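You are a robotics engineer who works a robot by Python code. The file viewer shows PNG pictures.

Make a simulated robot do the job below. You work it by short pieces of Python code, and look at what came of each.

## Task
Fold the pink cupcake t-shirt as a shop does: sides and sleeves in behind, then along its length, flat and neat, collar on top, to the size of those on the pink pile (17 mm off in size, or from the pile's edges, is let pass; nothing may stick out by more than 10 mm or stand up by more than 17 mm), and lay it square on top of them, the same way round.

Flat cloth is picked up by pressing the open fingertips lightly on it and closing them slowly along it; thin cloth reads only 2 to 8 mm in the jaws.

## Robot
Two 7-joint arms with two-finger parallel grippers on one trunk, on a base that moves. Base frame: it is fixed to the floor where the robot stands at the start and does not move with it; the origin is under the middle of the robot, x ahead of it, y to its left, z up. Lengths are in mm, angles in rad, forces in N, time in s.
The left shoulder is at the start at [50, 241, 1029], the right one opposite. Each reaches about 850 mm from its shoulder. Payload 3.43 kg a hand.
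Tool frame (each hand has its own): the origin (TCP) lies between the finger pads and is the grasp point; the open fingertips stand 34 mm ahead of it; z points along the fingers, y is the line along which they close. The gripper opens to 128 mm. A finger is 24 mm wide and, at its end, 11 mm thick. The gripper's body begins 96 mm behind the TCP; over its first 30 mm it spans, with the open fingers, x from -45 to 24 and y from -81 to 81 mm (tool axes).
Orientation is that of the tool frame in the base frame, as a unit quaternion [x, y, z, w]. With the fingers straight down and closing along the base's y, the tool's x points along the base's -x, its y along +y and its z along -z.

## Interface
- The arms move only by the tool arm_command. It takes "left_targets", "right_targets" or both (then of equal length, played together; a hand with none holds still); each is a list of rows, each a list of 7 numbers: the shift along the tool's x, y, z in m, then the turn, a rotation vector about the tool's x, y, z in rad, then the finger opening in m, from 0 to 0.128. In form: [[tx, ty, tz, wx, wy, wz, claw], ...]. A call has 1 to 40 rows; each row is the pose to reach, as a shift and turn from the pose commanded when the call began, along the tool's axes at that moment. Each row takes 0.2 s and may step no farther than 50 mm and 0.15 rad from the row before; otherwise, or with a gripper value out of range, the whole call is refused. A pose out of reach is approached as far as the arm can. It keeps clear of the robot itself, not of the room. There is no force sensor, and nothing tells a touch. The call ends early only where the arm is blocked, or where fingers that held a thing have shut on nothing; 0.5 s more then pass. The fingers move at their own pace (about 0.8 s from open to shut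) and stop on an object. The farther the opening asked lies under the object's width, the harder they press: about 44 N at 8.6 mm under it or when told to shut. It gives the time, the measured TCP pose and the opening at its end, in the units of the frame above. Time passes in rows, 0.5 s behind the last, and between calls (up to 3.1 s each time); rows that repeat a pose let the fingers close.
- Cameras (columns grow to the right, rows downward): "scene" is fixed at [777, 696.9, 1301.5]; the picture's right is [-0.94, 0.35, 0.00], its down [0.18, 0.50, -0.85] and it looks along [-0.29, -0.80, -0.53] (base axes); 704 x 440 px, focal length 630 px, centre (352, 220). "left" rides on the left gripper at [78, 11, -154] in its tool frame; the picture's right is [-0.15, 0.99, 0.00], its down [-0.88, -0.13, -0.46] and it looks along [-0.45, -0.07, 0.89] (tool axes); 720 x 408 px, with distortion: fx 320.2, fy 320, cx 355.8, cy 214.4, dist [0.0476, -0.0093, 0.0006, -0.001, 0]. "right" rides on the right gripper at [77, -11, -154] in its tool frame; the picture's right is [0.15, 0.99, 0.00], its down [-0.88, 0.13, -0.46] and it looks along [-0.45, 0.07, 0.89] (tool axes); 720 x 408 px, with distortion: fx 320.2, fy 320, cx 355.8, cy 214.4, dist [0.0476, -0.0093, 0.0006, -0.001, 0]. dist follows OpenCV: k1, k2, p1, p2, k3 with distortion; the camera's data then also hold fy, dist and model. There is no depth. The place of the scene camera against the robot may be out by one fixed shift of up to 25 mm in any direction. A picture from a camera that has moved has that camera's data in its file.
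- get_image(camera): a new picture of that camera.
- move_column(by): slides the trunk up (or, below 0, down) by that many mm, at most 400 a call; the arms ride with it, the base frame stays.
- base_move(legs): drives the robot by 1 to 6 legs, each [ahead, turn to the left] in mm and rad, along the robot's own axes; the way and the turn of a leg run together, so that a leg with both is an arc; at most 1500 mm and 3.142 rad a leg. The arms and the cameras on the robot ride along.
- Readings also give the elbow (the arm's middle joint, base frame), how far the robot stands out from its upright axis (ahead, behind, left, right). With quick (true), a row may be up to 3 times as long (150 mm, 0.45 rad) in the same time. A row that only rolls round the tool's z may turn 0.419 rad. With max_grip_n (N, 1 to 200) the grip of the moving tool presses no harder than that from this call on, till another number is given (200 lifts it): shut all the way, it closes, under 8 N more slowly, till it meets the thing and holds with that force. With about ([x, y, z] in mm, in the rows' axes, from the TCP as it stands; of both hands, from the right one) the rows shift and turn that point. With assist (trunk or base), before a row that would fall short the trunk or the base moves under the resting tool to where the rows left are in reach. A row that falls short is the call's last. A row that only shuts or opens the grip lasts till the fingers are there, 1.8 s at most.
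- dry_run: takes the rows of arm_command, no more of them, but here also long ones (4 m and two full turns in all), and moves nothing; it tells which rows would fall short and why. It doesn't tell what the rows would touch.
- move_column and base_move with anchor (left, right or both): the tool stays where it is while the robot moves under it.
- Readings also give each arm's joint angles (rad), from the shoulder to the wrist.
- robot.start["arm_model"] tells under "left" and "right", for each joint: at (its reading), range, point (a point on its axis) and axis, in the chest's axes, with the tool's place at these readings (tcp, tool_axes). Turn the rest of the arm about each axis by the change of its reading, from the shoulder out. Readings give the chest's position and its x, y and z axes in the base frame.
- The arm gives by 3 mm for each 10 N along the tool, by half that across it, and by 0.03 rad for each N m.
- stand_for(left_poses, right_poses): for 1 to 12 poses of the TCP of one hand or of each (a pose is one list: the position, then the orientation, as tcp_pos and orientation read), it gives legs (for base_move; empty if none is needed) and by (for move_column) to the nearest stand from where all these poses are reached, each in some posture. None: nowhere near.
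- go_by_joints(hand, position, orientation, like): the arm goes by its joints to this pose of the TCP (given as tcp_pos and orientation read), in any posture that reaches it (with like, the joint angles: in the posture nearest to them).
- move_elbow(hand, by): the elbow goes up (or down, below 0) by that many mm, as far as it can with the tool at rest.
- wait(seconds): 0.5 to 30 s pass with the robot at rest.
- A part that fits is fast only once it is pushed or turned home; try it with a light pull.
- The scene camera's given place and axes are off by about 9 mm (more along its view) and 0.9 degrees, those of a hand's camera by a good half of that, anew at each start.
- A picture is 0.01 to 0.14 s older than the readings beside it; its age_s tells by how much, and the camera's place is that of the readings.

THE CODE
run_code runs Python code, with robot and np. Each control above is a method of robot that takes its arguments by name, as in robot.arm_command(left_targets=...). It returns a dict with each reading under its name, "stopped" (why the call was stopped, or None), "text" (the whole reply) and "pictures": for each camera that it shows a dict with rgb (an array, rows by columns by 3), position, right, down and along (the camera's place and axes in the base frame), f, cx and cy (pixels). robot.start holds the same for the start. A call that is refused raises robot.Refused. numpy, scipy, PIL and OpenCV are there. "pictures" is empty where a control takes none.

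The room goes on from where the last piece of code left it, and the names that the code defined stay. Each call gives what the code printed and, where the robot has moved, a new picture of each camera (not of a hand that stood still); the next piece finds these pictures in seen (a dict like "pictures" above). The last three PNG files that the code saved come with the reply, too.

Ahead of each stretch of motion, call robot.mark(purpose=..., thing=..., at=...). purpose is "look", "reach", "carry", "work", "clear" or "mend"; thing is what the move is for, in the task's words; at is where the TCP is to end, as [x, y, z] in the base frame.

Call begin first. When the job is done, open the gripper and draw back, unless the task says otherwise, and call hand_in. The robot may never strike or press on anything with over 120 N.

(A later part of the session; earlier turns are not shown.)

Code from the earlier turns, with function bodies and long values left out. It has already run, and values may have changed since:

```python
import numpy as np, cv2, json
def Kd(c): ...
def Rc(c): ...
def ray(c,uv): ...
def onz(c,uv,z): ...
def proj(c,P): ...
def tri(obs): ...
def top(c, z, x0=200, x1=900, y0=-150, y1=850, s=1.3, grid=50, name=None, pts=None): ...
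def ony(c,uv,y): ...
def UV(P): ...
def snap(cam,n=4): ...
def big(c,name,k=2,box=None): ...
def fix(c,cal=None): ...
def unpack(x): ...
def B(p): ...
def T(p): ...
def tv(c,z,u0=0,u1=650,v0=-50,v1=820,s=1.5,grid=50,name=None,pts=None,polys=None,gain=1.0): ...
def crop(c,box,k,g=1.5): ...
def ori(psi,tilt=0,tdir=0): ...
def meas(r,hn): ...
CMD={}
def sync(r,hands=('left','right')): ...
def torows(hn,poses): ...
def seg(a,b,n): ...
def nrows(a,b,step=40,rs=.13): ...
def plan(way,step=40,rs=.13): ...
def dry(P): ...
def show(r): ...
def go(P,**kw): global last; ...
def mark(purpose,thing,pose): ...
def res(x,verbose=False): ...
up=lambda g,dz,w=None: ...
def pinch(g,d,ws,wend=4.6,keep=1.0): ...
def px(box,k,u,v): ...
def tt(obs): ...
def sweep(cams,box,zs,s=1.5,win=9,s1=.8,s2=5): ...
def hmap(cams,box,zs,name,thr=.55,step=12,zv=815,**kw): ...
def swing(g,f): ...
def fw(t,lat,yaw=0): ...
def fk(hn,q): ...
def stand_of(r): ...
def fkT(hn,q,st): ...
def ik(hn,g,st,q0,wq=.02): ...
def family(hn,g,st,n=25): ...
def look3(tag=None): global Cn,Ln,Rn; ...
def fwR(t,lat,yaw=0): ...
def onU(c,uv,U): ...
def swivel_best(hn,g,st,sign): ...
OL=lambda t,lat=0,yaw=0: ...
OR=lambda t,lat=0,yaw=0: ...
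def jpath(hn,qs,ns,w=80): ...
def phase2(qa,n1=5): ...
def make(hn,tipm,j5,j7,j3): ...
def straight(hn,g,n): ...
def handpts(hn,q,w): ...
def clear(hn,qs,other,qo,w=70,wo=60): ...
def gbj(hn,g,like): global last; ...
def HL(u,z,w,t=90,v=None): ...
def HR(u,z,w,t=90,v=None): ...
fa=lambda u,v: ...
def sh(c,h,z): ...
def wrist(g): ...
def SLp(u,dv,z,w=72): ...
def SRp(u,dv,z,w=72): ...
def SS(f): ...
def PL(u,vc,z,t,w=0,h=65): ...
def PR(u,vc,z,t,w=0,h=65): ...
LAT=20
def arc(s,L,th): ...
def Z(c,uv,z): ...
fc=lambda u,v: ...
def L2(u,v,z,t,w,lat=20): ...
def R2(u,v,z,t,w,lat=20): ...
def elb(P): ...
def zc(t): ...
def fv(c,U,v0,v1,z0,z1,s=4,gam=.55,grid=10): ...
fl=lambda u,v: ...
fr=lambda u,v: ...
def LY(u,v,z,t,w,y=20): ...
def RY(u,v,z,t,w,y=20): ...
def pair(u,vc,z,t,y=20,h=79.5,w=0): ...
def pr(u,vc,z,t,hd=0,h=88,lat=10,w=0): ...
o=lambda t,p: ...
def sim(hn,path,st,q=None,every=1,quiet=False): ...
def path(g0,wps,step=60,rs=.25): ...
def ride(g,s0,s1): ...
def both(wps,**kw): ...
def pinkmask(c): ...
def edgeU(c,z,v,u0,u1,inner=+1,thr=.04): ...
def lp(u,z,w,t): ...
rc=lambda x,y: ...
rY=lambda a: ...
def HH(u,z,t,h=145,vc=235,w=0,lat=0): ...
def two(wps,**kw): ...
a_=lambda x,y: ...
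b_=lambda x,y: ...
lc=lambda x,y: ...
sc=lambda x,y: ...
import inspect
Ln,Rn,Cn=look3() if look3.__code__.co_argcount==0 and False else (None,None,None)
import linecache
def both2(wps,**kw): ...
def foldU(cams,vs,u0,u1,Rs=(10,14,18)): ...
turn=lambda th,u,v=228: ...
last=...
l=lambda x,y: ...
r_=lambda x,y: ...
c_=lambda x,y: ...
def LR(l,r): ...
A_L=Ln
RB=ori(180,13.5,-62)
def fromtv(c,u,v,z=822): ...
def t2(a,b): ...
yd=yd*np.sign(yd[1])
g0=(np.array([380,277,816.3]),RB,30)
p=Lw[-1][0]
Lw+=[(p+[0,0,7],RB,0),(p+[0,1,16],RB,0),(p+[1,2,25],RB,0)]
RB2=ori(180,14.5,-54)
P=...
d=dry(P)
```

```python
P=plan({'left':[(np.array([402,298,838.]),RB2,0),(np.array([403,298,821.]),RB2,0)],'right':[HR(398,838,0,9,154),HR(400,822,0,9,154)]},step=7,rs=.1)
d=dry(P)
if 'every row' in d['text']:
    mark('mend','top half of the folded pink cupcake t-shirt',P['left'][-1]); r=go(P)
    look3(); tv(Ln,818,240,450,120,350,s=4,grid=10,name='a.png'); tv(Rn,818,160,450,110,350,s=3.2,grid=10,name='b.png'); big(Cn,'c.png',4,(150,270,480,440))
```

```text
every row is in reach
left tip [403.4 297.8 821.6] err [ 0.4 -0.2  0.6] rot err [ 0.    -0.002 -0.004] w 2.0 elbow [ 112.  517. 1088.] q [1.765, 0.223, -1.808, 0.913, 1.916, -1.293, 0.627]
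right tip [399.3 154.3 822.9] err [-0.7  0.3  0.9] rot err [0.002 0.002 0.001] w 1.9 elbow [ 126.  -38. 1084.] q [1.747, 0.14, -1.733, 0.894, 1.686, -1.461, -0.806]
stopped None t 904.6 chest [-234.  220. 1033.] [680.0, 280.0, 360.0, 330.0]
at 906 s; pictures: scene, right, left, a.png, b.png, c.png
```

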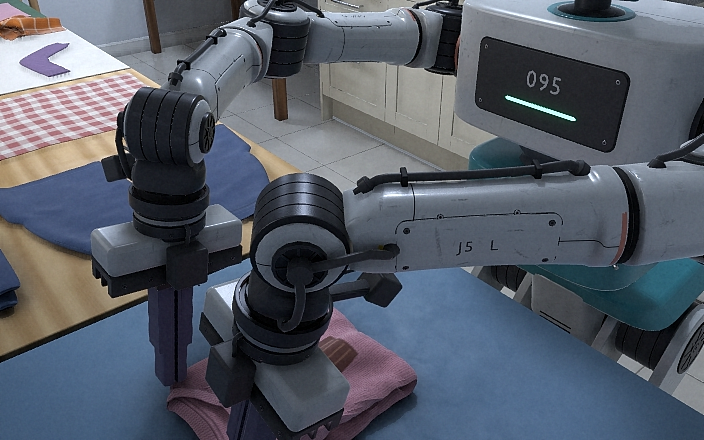

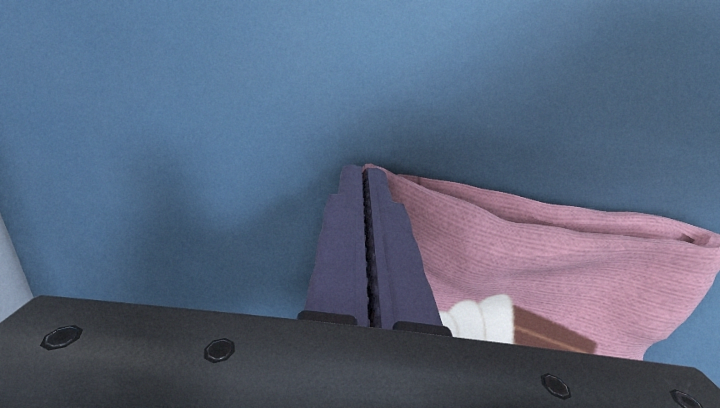

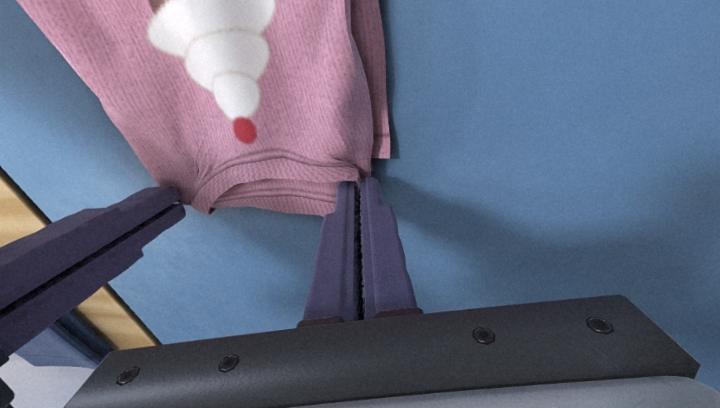

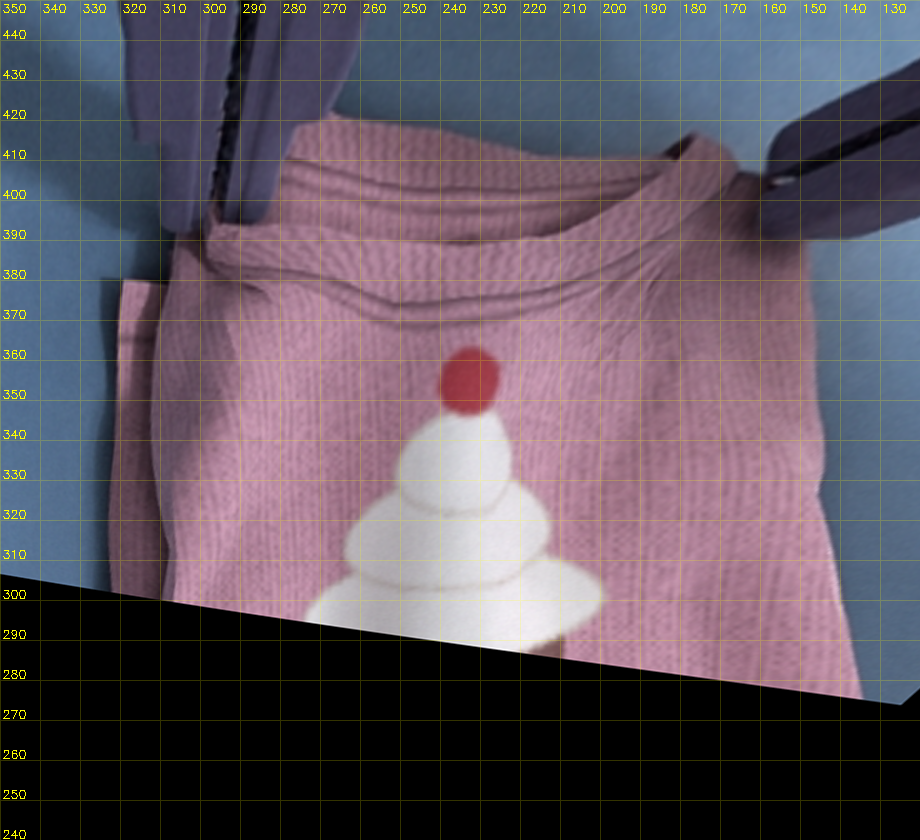

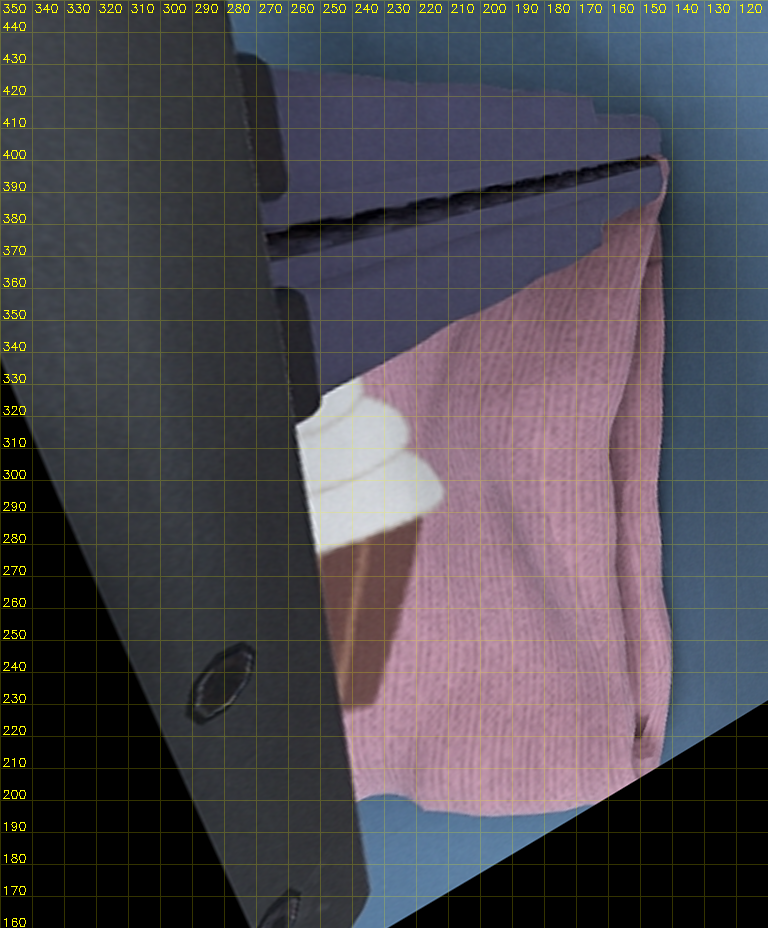

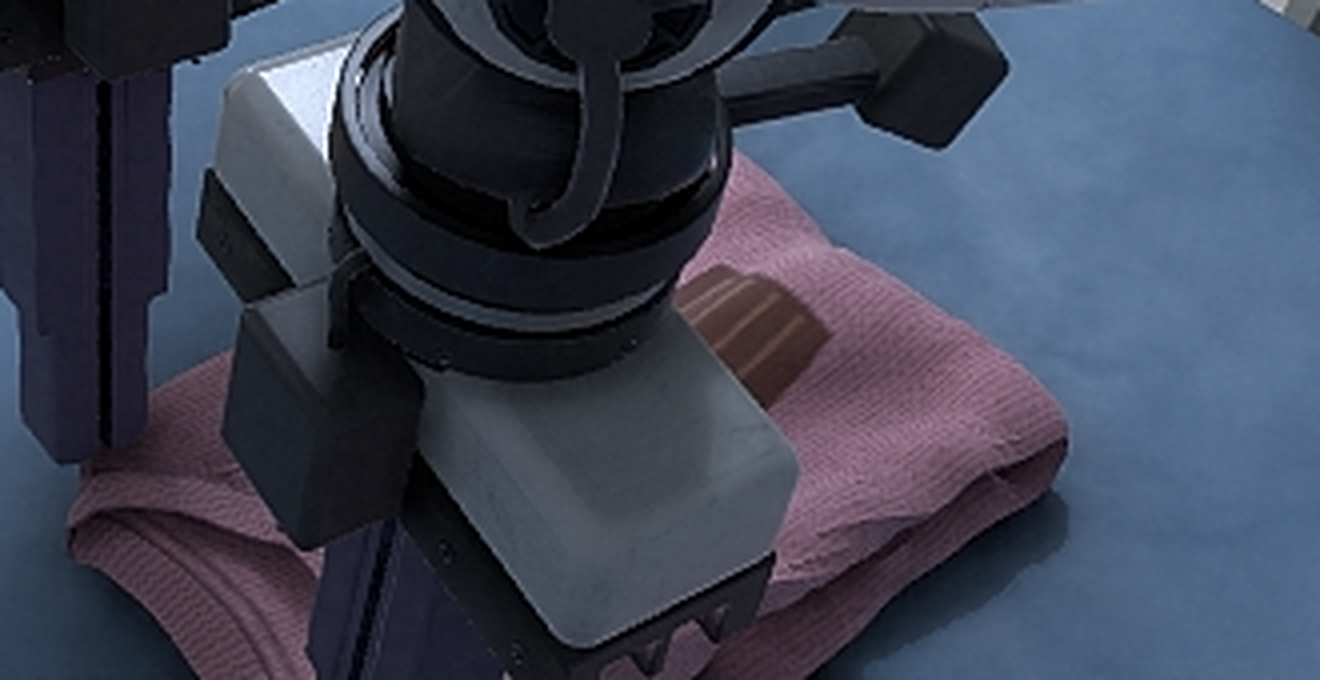

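```python
yd=RB2.apply([0,1,0]); yd=yd*np.sign(yd[1])
p=np.array([403,298,821.])
Lw=[(p-yd*3,RB2,10),(p-yd*7,RB2,18),(p-yd*11+[0,0,1],RB2,26),(p-yd*13+[0,0,5],RB2,28),(p-yd*13+[0,0,14],RB2,28),(p-yd*11+[0,0,32],RB2,30)]
Rw=[HR(403,822,10,9,154),HR(407,822.5,18,9,154),HR(411,823.5,26,9,154),HR(415,826,28,10,154),HR(416,835,28,10,154),HR(412,853,30,10,154)]
P={'left':Lw,'right':Rw}
gl=(np.array([335,300,905.]),ori(170,10,-62),100); gr=HR(345,905,30,10,120)
n=4
P['left']+=seg(Lw[-1],gl,n); P['right']+=seg(Rw[-1],gr,n)
d=dry(P)
if 'every row' in d['text']:
    mark('clear','folded pink cupcake t-shirt',P['left'][-1]); r=go(P)
    look3(); hmap([Ln,Rn],(170,440,120,350),np.arange(798,865,.5),'a.png',zv=825,step=12); hmap([Ln,Cn],(170,440,120,350),np.arange(798,865,.5),'b.png',zv=825,step=12); big(Cn,'c.png',4,(150,270,480,440))
```

```text
every row is in reach
left tip [334.9 300.  905.9] err [-0.1 -0.   0.9] rot err [-0.003 -0.003 -0.003] w 100.0 elbow [  90.  543. 1141.] q [1.953, 0.311, -1.772, 1.152, 1.981, -1.477, 0.623]
right tip [344.5 119.8 905.8] err [-0.5 -0.2  0.8] rot err [0.    0.001 0.   ] w 29.8 elbow [ 103. -105. 1132.] q [1.918, 0.358, -1.682, 1.258, 1.738, -1.578, -0.66]
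stopped None t 908.1 chest [-234.  220. 1033.] [620.0, 280.0, 390.0, 400.0]
at 908 s; pictures: scene, right, left, a.png, b.png, c.png
```

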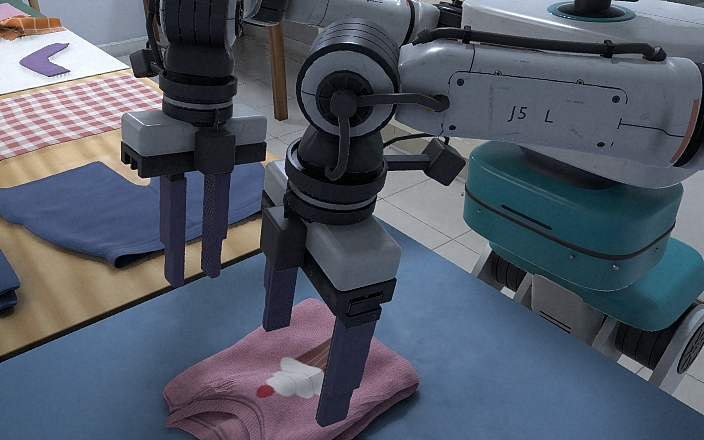

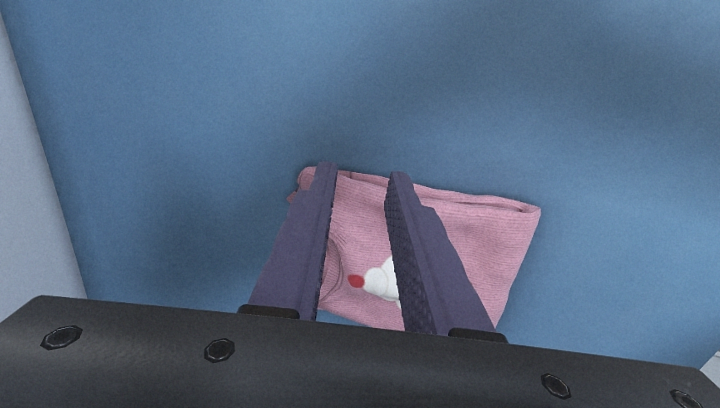

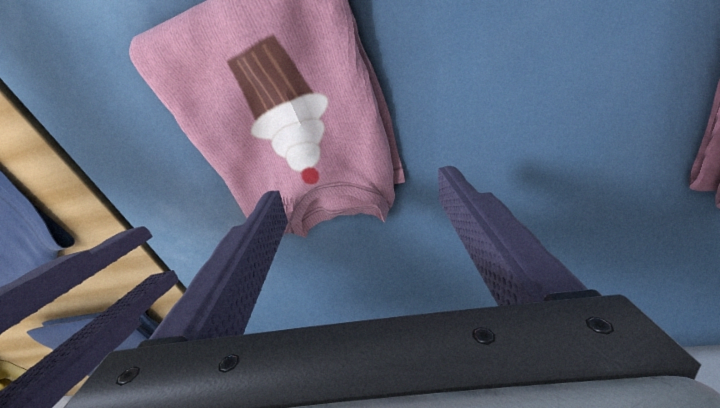

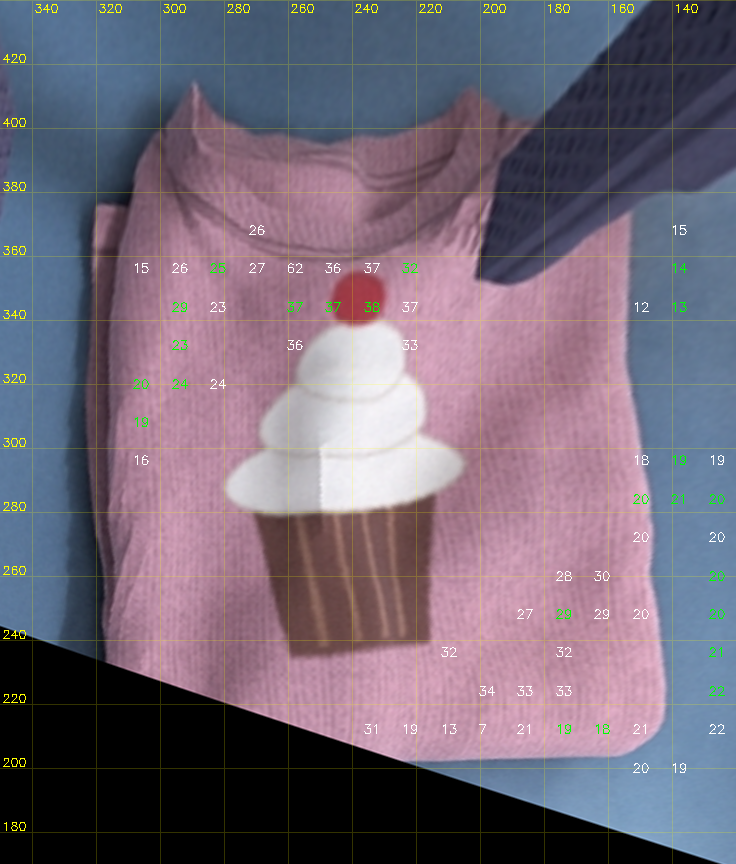

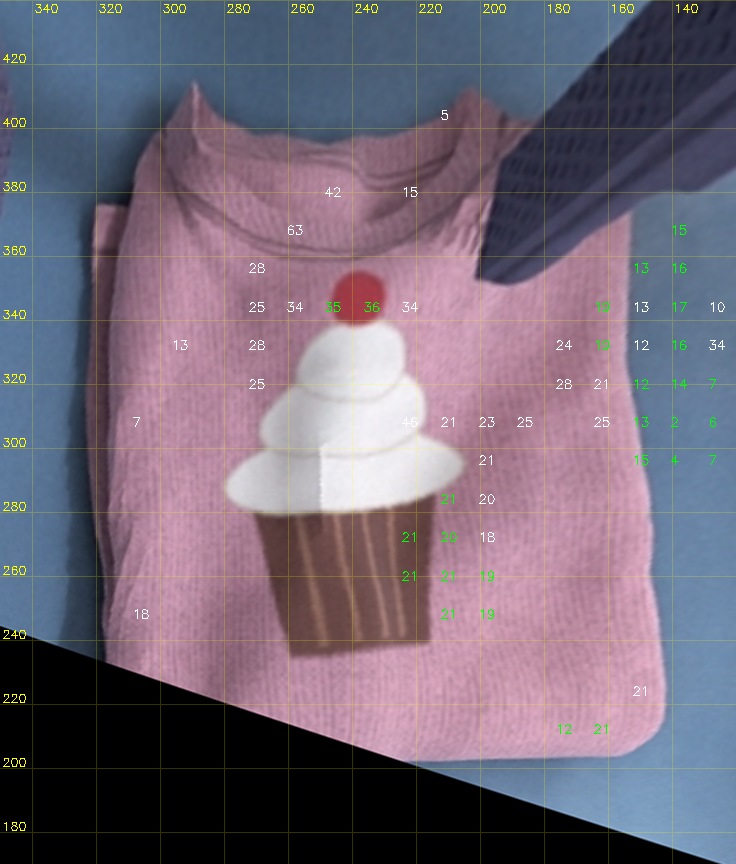

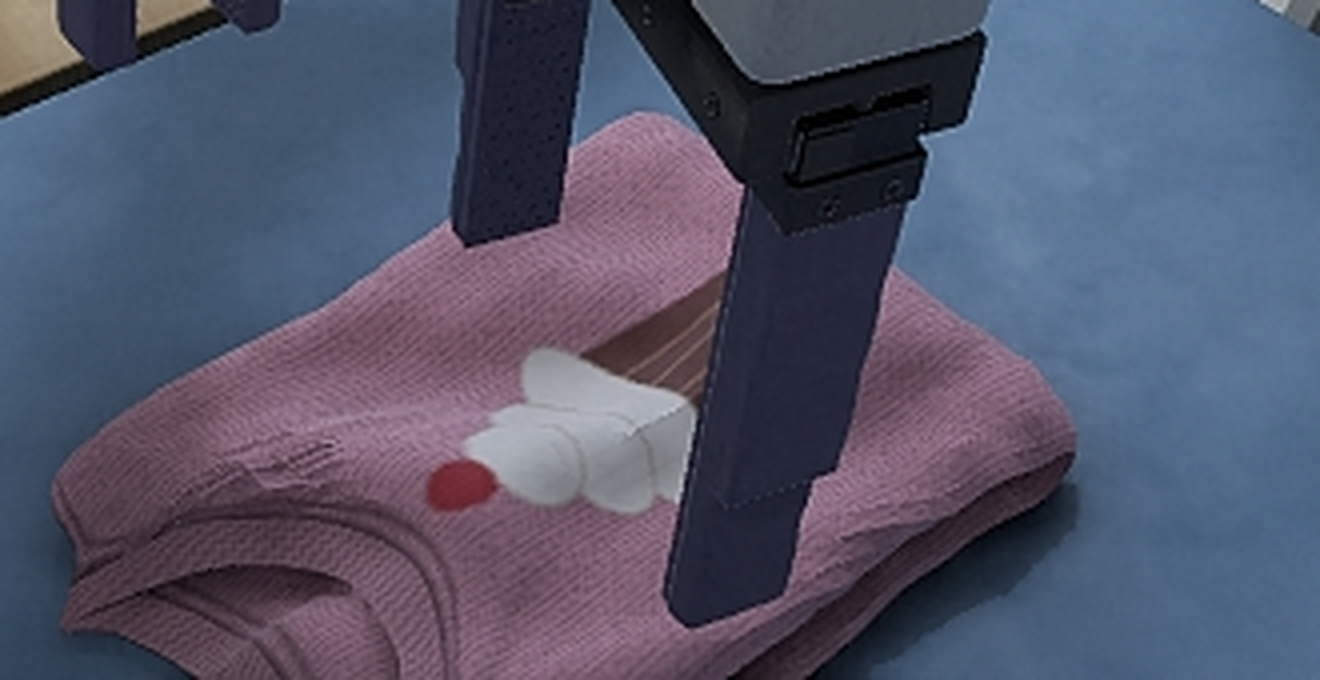

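```python
R0=ori(180,3,0)
def stroke(u,v,z,w0=14,w1=84,R=R0):
    o=[((u,v,z+22),R,w0),((u,v,z+9),R,w0),((u,v,z+1),R,w0)]
    for w in np.linspace(w0,w1,6)[1:]: o.append(((u,v,z),R,w))
    o+=[((u,v,z),R,w1),((u,v,z+12),R,w1),((u,v,z+30),R,(w0+w1)/2)]
    return [(np.array(p,float),R_,w) for p,R_,w in o]
s1=stroke(362,243,819); s2=stroke(312,245,820.5)
Lw=path(CMD['left'],[(np.array([358,250,868.]),R0,24)],25,.12)+s1+[(np.array([335,244,853.]),R0,18)]+s2+[(np.array([300,262,885.]),ori(178,6,-62),70)]
Rw=path(CMD['right'],[HR(300,905,70,12,95)],22,.12); Rw+=[Rw[-1]]*(len(Lw)-len(Rw))
P={'left':Lw,'right':Rw}; print(len(Lw))
d=dry(P)
if 'every row' in d['text']:
    mark('work','folded pink cupcake t-shirt',s2[-3]); r=go(P)
    look3(); hmap([Ln,Rn],(170,440,120,350),np.arange(798,865,.5),'a.png',zv=825,step=12); hmap([Rn,Cn],(170,440,120,350),np.arange(798,865,.5),'b.png',zv=825,step=12); big(Cn,'c.png',4,(150,270,480,440))
```

```text
27
every row is in reach
left tip [299.9 261.5 886.4] err [-0.1 -0.5  1.4] rot err [-0.001 -0.004  0.   ] w 70.4 elbow [  94.  518. 1149.] q [1.972, 0.227, -1.817, 1.236, 2.0, -1.459, 0.904]
right tip [299.2  95.6 905.6] err [-0.8  0.6  0.6] rot err [-0.003 -0.001  0.002] w 69.9 elbow [  82. -155. 1134.] q [1.95, 0.529, -1.667, 1.574, 1.712, -1.567, -0.518]
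stopped None t 933.4 chest [-234.  220. 1033.] [580.0, 280.0, 360.0, 440.0]
at 933 s; pictures: scene, right, left, a.png, b.png, c.png
```

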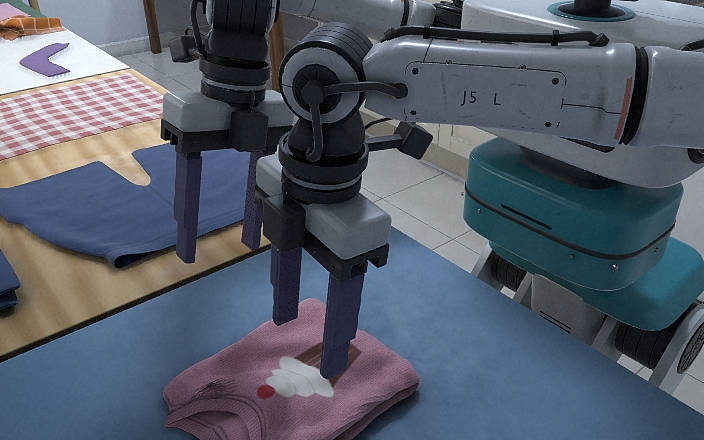

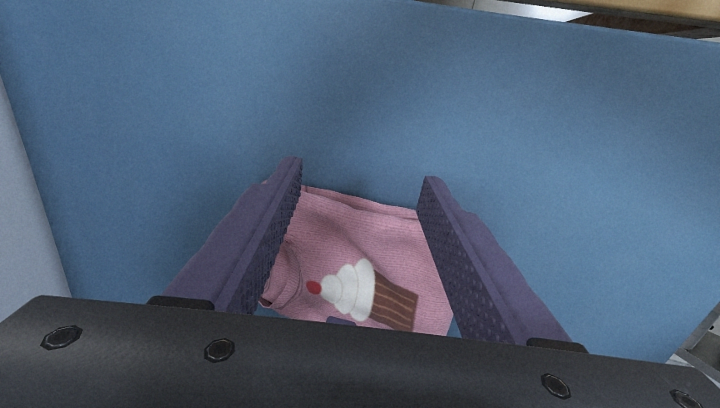

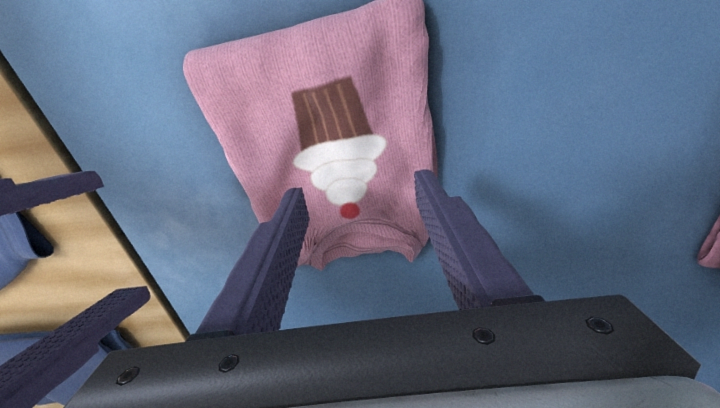

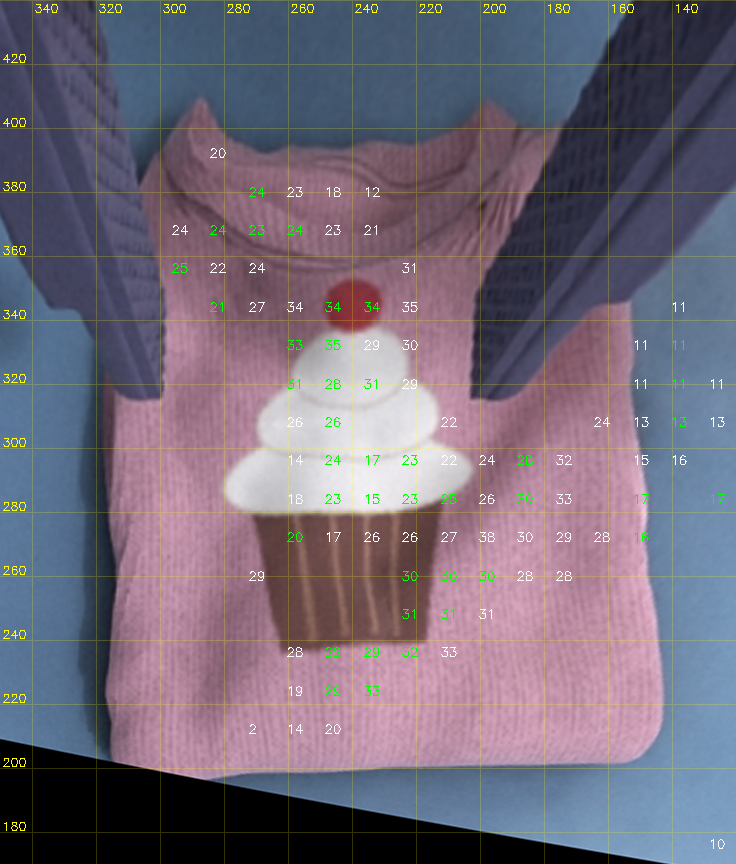

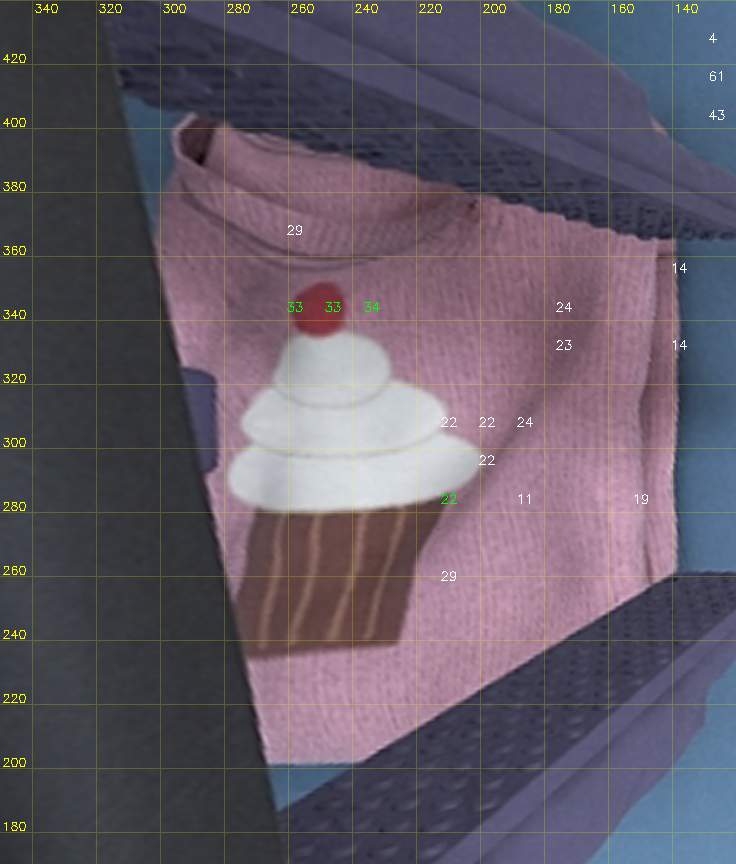

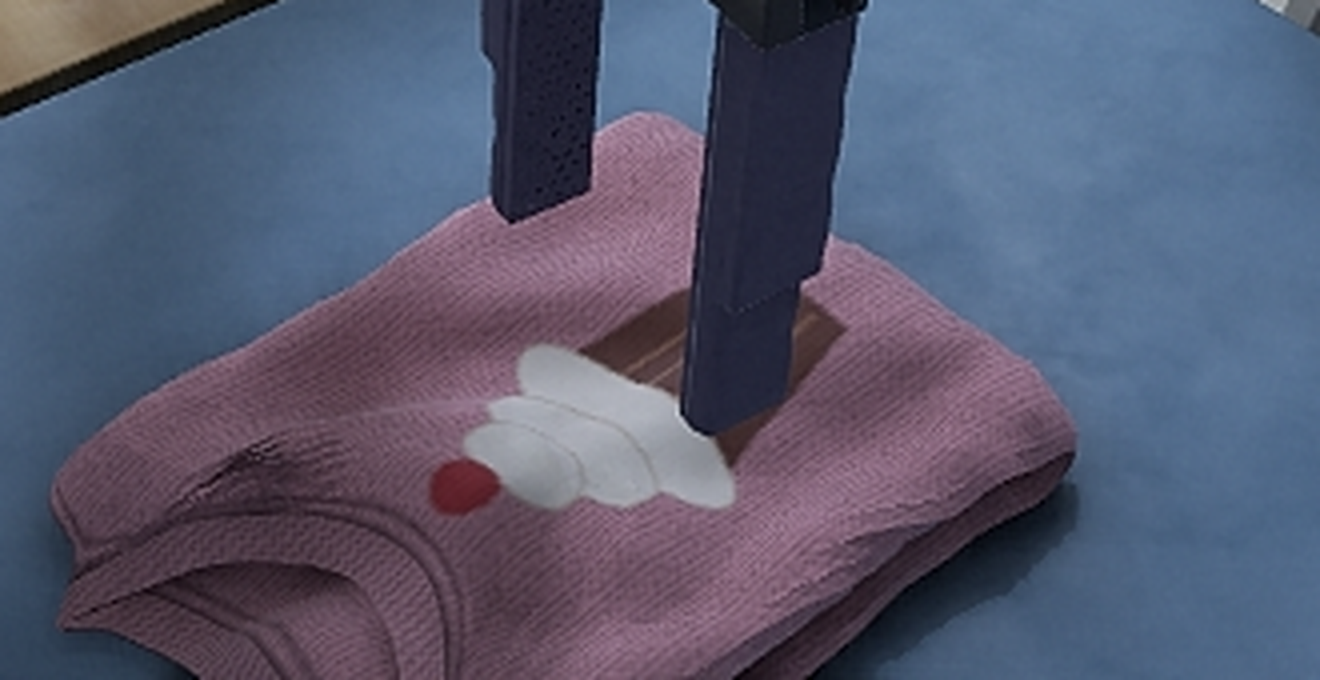

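```python
s1=stroke(340,243,814.5,w0=10,w1=40); s2=stroke(232,232,812.5,w0=16,w1=70)
Lw=path(CMD['left'],[(np.array([336,246,862.]),R0,16)],25,.12)+s1+[(np.array([305,240,858.]),R0,20),(np.array([262,235,856.]),R0,16)]+s2+[(np.array([262,250,868.]),ori(178,5,-62),60),(np.array([296,260,886.]),ori(178,6,-62),110)]
P={'left':Lw}; print(len(Lw))
d=dry(P)
if 'every row' in d['text']:
    mark('work','folded pink cupcake t-shirt',s2[-3]); r=go(P)
    look3(); hmap([Ln,Rn],(170,440,120,350),np.arange(798,865,.5),'a.png',zv=825,step=12); hmap([Ln,Cn],(170,440,120,350),np.arange(798,865,.5),'b.png',zv=825,step=12); big(Cn,'c.png',4,(150,270,480,440))
```

```text
28
every row is in reach
left tip [295.6 259.7 886.9] err [-0.4 -0.3  0.9] rot err [-0.004  0.     0.   ] w 110.2 elbow [  94.  519. 1149.] q [1.976, 0.23, -1.815, 1.253, 2.004, -1.457, 0.916]
right tip [299.4  95.3 905.6] err [-0.6  0.3  0.6] rot err [-0.003 -0.001  0.002] w 69.9 elbow [  80. -155. 1137.] q [1.963, 0.529, -1.684, 1.573, 1.724, -1.557, -0.52]
stopped None t 939.8 chest [-234.  220. 1033.] [580.0, 280.0, 360.0, 440.0]
at 940 s; pictures: scene, left, a.png, b.png, c.png
```

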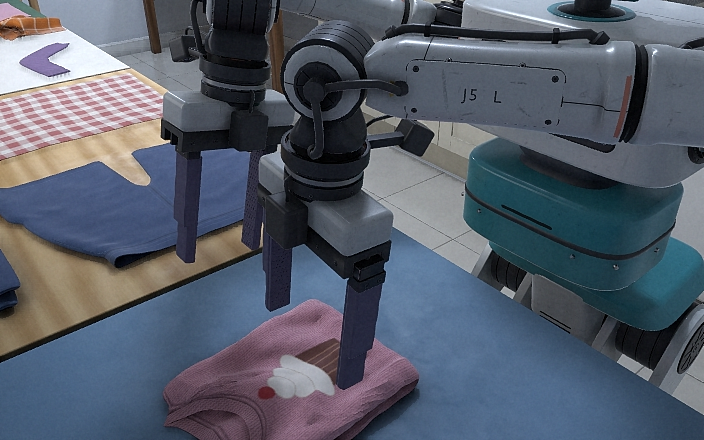

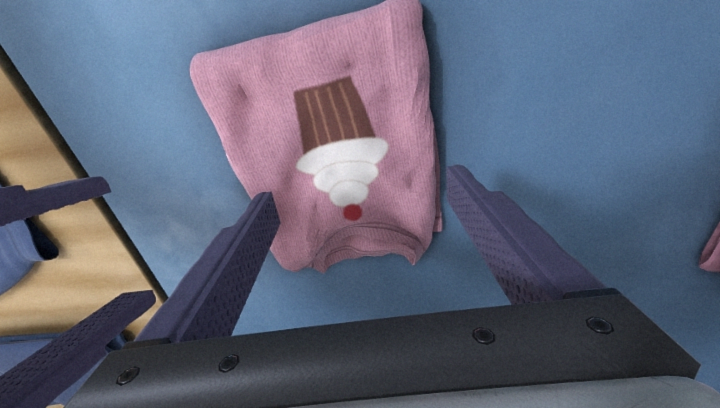

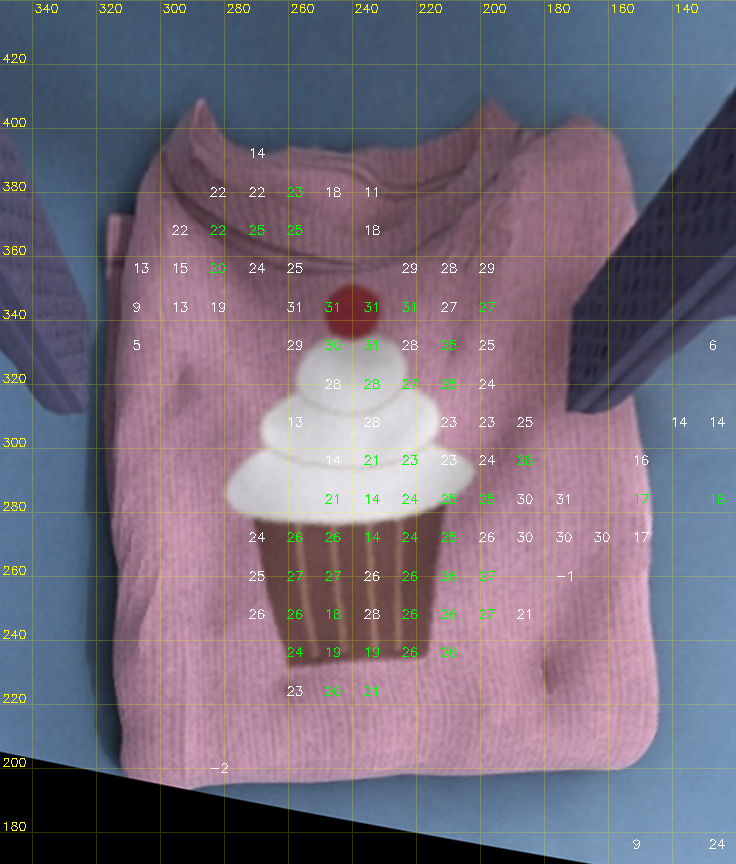

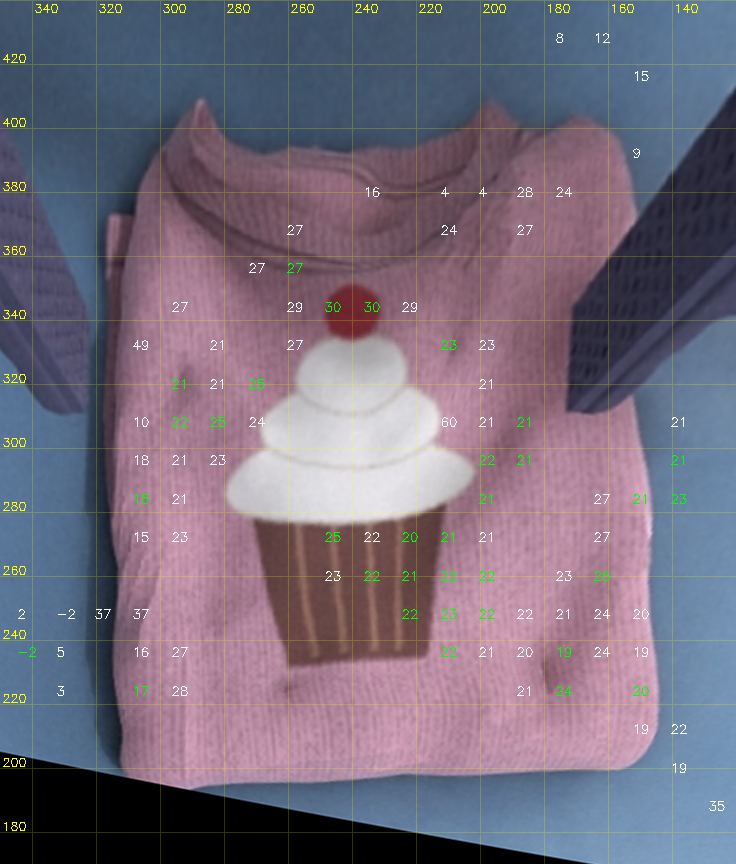

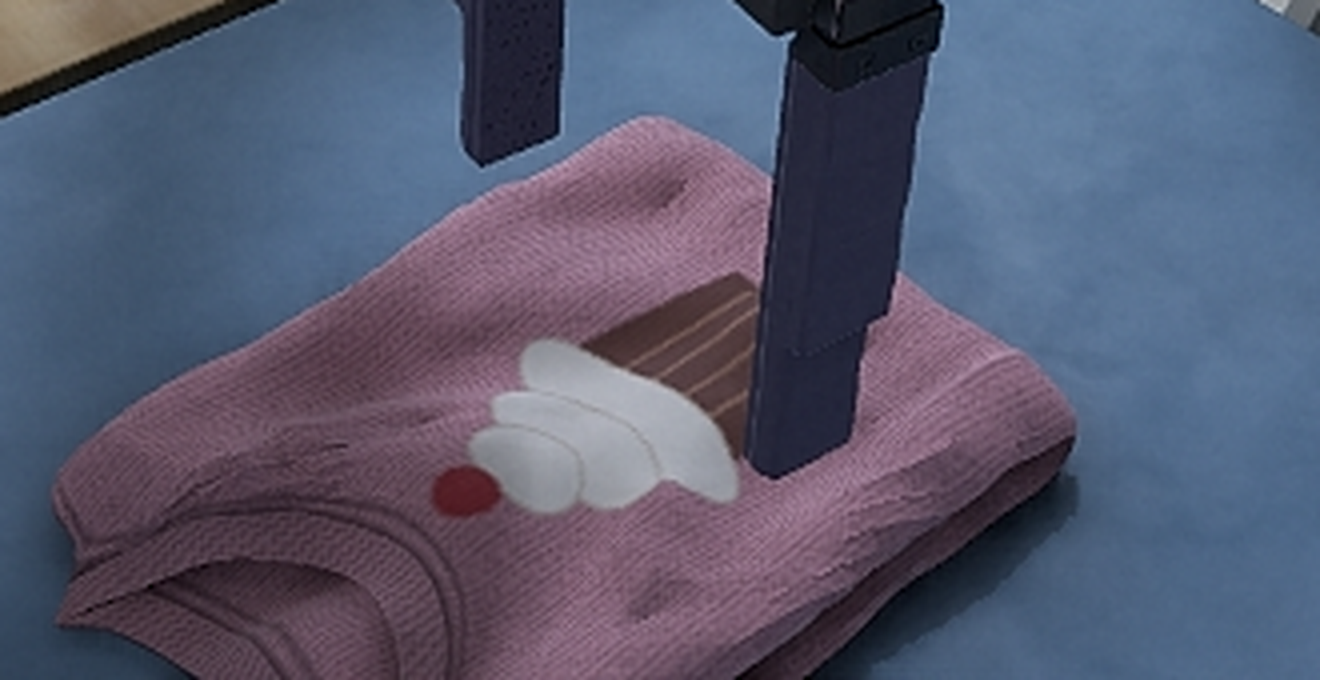

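```python
G_L,G_R,G_C=Ln,Rn,Cn
ks=[k for k in linecache.cache if k[:4]=='code']
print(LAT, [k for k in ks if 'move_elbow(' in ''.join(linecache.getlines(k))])
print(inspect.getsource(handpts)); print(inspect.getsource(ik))
print(OL(90,20).apply([0,0,1]),OR(90,20).apply([0,0,1]),OL(60,20).apply([0,0,1]),OL(60,20).apply([0,1,0]))
s=''.join(linecache.getlines('code94'));print(s[:1200]);s=''.join(linecache.getlines('code95'));print(s[:1200])
```

```text
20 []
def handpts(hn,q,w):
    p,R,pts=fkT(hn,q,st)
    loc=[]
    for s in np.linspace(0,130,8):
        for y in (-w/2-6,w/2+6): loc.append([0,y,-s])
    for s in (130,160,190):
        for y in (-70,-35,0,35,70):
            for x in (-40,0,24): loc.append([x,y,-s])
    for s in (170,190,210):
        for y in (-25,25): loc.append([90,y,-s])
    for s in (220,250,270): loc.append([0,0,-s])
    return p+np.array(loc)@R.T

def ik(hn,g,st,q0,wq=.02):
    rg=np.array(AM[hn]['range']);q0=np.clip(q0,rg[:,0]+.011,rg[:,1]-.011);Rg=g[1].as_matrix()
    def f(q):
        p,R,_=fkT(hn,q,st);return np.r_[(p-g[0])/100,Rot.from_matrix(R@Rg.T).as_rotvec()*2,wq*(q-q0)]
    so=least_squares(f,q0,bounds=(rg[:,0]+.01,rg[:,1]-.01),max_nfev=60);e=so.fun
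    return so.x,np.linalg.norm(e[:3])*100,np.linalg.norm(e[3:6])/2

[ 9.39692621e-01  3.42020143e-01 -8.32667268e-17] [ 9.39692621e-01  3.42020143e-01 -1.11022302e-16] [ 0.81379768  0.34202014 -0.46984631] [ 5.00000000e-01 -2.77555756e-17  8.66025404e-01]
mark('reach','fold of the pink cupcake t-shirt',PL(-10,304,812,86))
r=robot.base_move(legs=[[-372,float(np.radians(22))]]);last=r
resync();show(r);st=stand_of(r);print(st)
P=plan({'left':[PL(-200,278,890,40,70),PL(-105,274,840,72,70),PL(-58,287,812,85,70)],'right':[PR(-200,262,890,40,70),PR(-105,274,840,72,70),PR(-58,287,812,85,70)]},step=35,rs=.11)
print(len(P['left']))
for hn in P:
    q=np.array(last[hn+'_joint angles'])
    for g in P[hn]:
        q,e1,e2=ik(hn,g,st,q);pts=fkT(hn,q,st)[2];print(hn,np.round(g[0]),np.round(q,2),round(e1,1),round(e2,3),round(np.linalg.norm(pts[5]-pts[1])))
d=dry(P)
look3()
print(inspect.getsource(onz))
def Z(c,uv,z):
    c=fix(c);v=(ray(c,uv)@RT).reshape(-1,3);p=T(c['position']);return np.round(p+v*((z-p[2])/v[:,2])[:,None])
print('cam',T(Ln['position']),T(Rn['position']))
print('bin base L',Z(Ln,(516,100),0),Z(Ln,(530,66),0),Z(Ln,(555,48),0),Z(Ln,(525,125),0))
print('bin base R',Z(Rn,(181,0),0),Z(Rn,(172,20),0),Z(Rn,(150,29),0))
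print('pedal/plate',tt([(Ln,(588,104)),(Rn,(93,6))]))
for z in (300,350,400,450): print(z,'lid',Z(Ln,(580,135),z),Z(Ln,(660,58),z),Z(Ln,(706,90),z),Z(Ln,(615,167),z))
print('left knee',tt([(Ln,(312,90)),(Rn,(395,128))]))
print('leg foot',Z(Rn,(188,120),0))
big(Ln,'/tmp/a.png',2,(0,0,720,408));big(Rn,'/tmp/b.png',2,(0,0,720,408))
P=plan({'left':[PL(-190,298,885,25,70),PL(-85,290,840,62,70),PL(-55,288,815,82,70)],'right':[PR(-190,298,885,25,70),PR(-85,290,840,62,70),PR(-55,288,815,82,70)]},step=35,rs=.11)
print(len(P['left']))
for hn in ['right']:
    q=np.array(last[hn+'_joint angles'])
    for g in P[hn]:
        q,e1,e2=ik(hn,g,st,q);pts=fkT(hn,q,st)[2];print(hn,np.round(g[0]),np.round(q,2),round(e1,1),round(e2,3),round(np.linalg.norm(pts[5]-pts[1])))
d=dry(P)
at 940 s; pictures: none, as the robot has not moved
```

```python
def Q2(u,vc,z,t,w=0,h=68): return {'left':PL(u,vc,z,t,w,h),'right':PR(u,vc,z,t,w,h)}
def run(q,cur,wps,s,tag,show_=True):
    out={}
    for hn in ('left','right'):
        g=cur[hn];rows=[]
        for w in wps:
            mx=0;em=0;eV=0
            for gg in path(g,[w[hn]],30,.12):
                q[hn],e1,e2=ik(hn,gg,s,q[hn]);pts=fkT(hn,q[hn],s)[2];em=max(em,e1,e2*200);eV=max(eV,pts[3][1])
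            g=w[hn]
            rows.append((np.round(g[0]).astype(int).tolist(),round(em,1),int(np.linalg.norm(pts[5]-pts[1])),np.round(pts[3]).astype(int).tolist(),np.round(q[hn][4:],2).tolist()))
        cur[hn]=g
        if show_:
            for r_ in rows: print(tag,hn[0],*r_)
def anch(q,cur,s,L,a):
    for k in range(1,5):
        s2=arc(s,L*k/4,a*k/4)
        for hn in q: q[hn],e1,e2=ik(hn,cur[hn],s2,q[hn])
    for hn in q:
        pts=fkT(hn,q[hn],s2)[2];print('anchored',hn[0],int(np.linalg.norm(pts[5]-pts[1])),np.round(pts[3]))
    print('stand',np.round(s2[0]),round(s2[1],1));return s2
s0=stand_of(last);q={hn:np.array(last[hn+'_joint angles']) for hn in CMD};cur=dict(CMD)
park=HR(205,915,60,20,60)
run(q,cur,[{'left':((305,234,810),ori(180),121),'right':park},{'left':((190,270,810),ori(90),121),'right':park},{'left':((115,304,810),ori(0),121),'right':park},{'left':((50,304,810),ori(0),121),'right':park},{'left':((72,310,892),ori(12),100),'right':park}],s0,'rot')
s1=arc(s0,-372,22);print('scoop stand',np.round(s1[0]),s1[1])
tg=Q2(-165,275,915,38,70)
pre={hn:ride(tg[hn],s1,s0) for hn in tg};print({k:np.round(v[0]) for k,v in pre.items()})
run(q,cur,[pre],s0,'pre'); cur=dict(tg)
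run(q,cur,[Q2(-112,292,835,68),Q2(-78,309,792,90),Q2(-22,309,800,104),Q2(-10,309,828,90),Q2(-10,309,808,62),Q2(0,309,900,56),Q2(0,309,1040,56)],s1,'scoop')
s2=arc(s1,392,5.5);print('pile stand',np.round(s2[0]),s2[1])
cur={hn:ride(cur[hn],s1,s2) for hn in cur};print({k:np.round(v[0]) for k,v in cur.items()})
run(q,cur,[Q2(440,643,1035,57),Q2(462,643,990,58),Q2(440,643,980,58),Q2(410,643,965,58)],s2,'lay1')
s3=anch(q,cur,s2,-65,0)
run(q,cur,[Q2(380,643,948,58),Q2(350,643,920,59)],s3,'lay2')
s4=anch(q,cur,s3,-75,0)
run(q,cur,[Q2(322,643,885,61),Q2(302,643,853,63),Q2(245,643,870,60)],s4,'lay3')
```

```text
rot l [305, 234, 810] 0.0 545 [112, 463, 1111] [1.96, -1.44, 0.93]
rot l [190, 270, 810] 0.0 427 [96, 554, 1116] [1.83, -1.43, -0.25]
rot l [115, 304, 810] 0.0 345 [80, 602, 1099] [1.77, -1.49, -1.62]
rot l [50, 304, 810] 0.0 290 [78, 602, 1107] [1.79, -1.47, -1.41]
rot l [72, 310, 892] 0.0 328 [60, 610, 1146] [2.01, -1.59, -1.34]
rot r [205, 60, 915] 0.0 331 [26, -227, 1142] [1.68, -1.55, -0.24]
rot r [205, 60, 915] 0.0 331 [26, -227, 1142] [1.68, -1.55, -0.24]
rot r [205, 60, 915] 0.0 331 [26, -227, 1142] [1.68, -1.55, -0.24]
rot r [205, 60, 915] 0.0 331 [26, -227, 1142] [1.68, -1.55, -0.24]
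rot r [205, 60, 915] 0.0 331 [26, -227, 1142] [1.68, -1.55, -0.24]
scoop stand [-596.  142. 1033.] 23.091587254540396
{'left': array([240., 244., 915.]), 'right': array([189., 118., 915.])}
pre l [240, 244, 915] 0.0 358 [77, 509, 1186] [1.32, -1.55, -0.04]
pre r [189, 118, 915] 0.0 234 [42, -206, 1146] [1.25, -1.49, 0.52]
scoop l [-112, 360, 835] 0.0 335 [-370, 511, 1105] [0.45, -1.64, 0.56]
scoop l [-78, 377, 792] 0.0 406 [-350, 482, 1018] [-0.01, -1.81, 0.87]
scoop l [-22, 377, 800] 0.0 487 [-346, 451, 977] [-0.15, -1.77, 0.98]
scoop l [-10, 377, 828] 0.0 443 [-348, 476, 1044] [0.06, -1.59, 0.81]
scoop l [-10, 377, 808] 0.0 435 [-362, 493, 1103] [0.58, -1.24, 0.39]
scoop l [0, 377, 900] 0.0 445 [-385, 498, 1161] [0.92, -1.18, 0.06]
scoop l [0, 377, 1040] 0.0 469 [-420, 497, 1216] [1.2, -1.22, -0.26]
scoop r [-112, 224, 835] 6.9 242 [-150, -34, 1084] [0.27, -1.84, 0.85]
scoop r [-78, 241, 792] 0.1 341 [-155, -25, 962] [-0.36, -2.0, 0.63]
scoop r [-22, 241, 800] 0.0 406 [-156, -21, 960] [-0.5, -1.95, 0.69]
scoop r [-10, 241, 828] 0.0 349 [-145, -58, 1012] [-0.28, -1.77, 0.65]
scoop r [-10, 241, 808] 0.0 321 [-149, -110, 1055] [0.24, -1.38, 0.57]
scoop r [0, 241, 900] 0.0 321 [-166, -140, 1114] [0.67, -1.28, 0.35]
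scoop r [0, 241, 1040] 0.0 354 [-193, -151, 1173] [1.08, -1.32, 0.07]
pile stand [-243.  313. 1033.] 28.591587254540396
{'left': array([ 327.,  604., 1040.]), 'right': array([ 340.,  468., 1040.])}
lay1 l [440, 711, 1035] 0.0 563 [-65, 689, 1154] [1.27, -0.88, -0.79]
lay1 l [462, 711, 990] 0.0 573 [-48, 679, 1126] [1.2, -0.8, -0.74]
lay1 l [440, 711, 980] 0.0 549 [-64, 701, 1135] [1.12, -0.82, -0.6]
lay1 l [410, 711, 965] 0.0 518 [-83, 725, 1142] [1.02, -0.85, -0.46]
lay1 r [440, 575, 1035] 0.0 493 [193, 184, 1162] [1.03, -1.18, -0.04]
lay1 r [462, 575, 990] 0.0 495 [202, 186, 1138] [0.93, -1.11, 0.02]
lay1 r [440, 575, 980] 0.0 478 [202, 184, 1139] [0.9, -1.16, 0.09]
lay1 r [410, 575, 965] 0.0 457 [203, 185, 1138] [0.86, -1.22, 0.19]
anchored l 579 [-103.  656. 1107.]
anchored r 517 [ 142.  188. 1122.]
stand [-300.  282. 1033.] 28.6
lay2 l [380, 711, 948] 0.0 548 [-126, 688, 1117] [1.06, -0.76, -0.59]
lay2 l [350, 711, 920] 0.0 514 [-145, 715, 1113] [0.87, -0.79, -0.38]
lay2 r [380, 575, 948] 0.0 496 [143, 185, 1121] [0.85, -1.14, 0.14]
lay2 r [350, 575, 920] 0.0 475 [144, 189, 1113] [0.76, -1.2, 0.27]
anchored l 586 [-167.  629. 1075.]
anchored r 543 [  68.  192. 1091.]
stand [-366.  246. 1033.] 28.6
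lay3 l [322, 711, 885] 0.0 555 [-190, 667, 1069] [0.82, -0.63, -0.47]
lay3 l [302, 711, 853] 0.0 535 [-205, 688, 1050] [0.58, -0.66, -0.26]
lay3 l [245, 711, 870] 0.0 483 [-245, 722, 1078] [0.62, -0.79, -0.27]
lay3 r [322, 575, 885] 0.0 524 [70, 192, 1079] [0.69, -1.07, 0.24]
lay3 r [302, 575, 853] 0.0 513 [69, 197, 1063] [0.58, -1.13, 0.36]
lay3 r [245, 575, 870] 0.0 484 [67, 197, 1083] [0.67, -1.27, 0.39]
at 940 s; pictures: none, as the robot has not moved
```

```python
Lw=[((303,238,858),ori(180,1,0),121),((304,234,836),ori(180),121),((304,234,818),ori(180),121),((304,234,809.8),ori(180),121)]
Rw=[HR(250,912,64,17,62),HR(215,915,60,20,50),HR(205,915,60,20,46),HR(205,915,60,20,46)]
P=plan({'left':Lw,'right':Rw},step=[28,24,10,4],rs=.14)
turn=lambda th,u,v:((u,v,809.8),ori(180-th),121)
ths=np.r_[3,8,np.linspace(14,180,25)]
us=np.interp(ths,[0,14,48,90,160,180],[304,283,236,186,130,112]); vs=np.interp(ths,[0,14,90,180],[234,238,272,298])
ex=[turn(t,u,v) for t,u,v in zip(ths,us,vs)]
P['left']+=ex; P['right']+=[Rw[-1]]*len(ex)
print(len(P['left']))
d=dry(P)
if 'every row' in d['text']:
    mark('work','folded pink cupcake t-shirt',turn(180,50,298)); r=go(P)
    look3(); big(Cn,'a.png',4,(280,220,610,440)); tv(Ln,818,-40,260,170,430,s=3.6,grid=20,name='b.png'); tv(Rn,818,-40,260,170,430,s=3.6,grid=20,name='c.png')
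```

```text
37
every row is in reach
left tip [111.6 297.8 811. ] err [-0.4 -0.2  1.2] rot err [-0.003 -0.004  0.001] w 121.2 elbow [  83.  597. 1097.] q [1.81, 0.496, -1.649, 2.073, 1.77, -1.501, -1.597]
right tip [204.5  46.3 915.4] err [-0.5  0.3  0.4] rot err [-0.001  0.001  0.003] w 61.9 elbow [  17. -236. 1137.] q [2.079, 0.852, -1.651, 2.133, 1.679, -1.557, -0.279]
stopped None t 947.6 chest [-234.  220. 1032.] [480.0, 280.0, 430.0, 520.0]
at 952 s; pictures: scene, right, left, a.png, b.png, c.png
```

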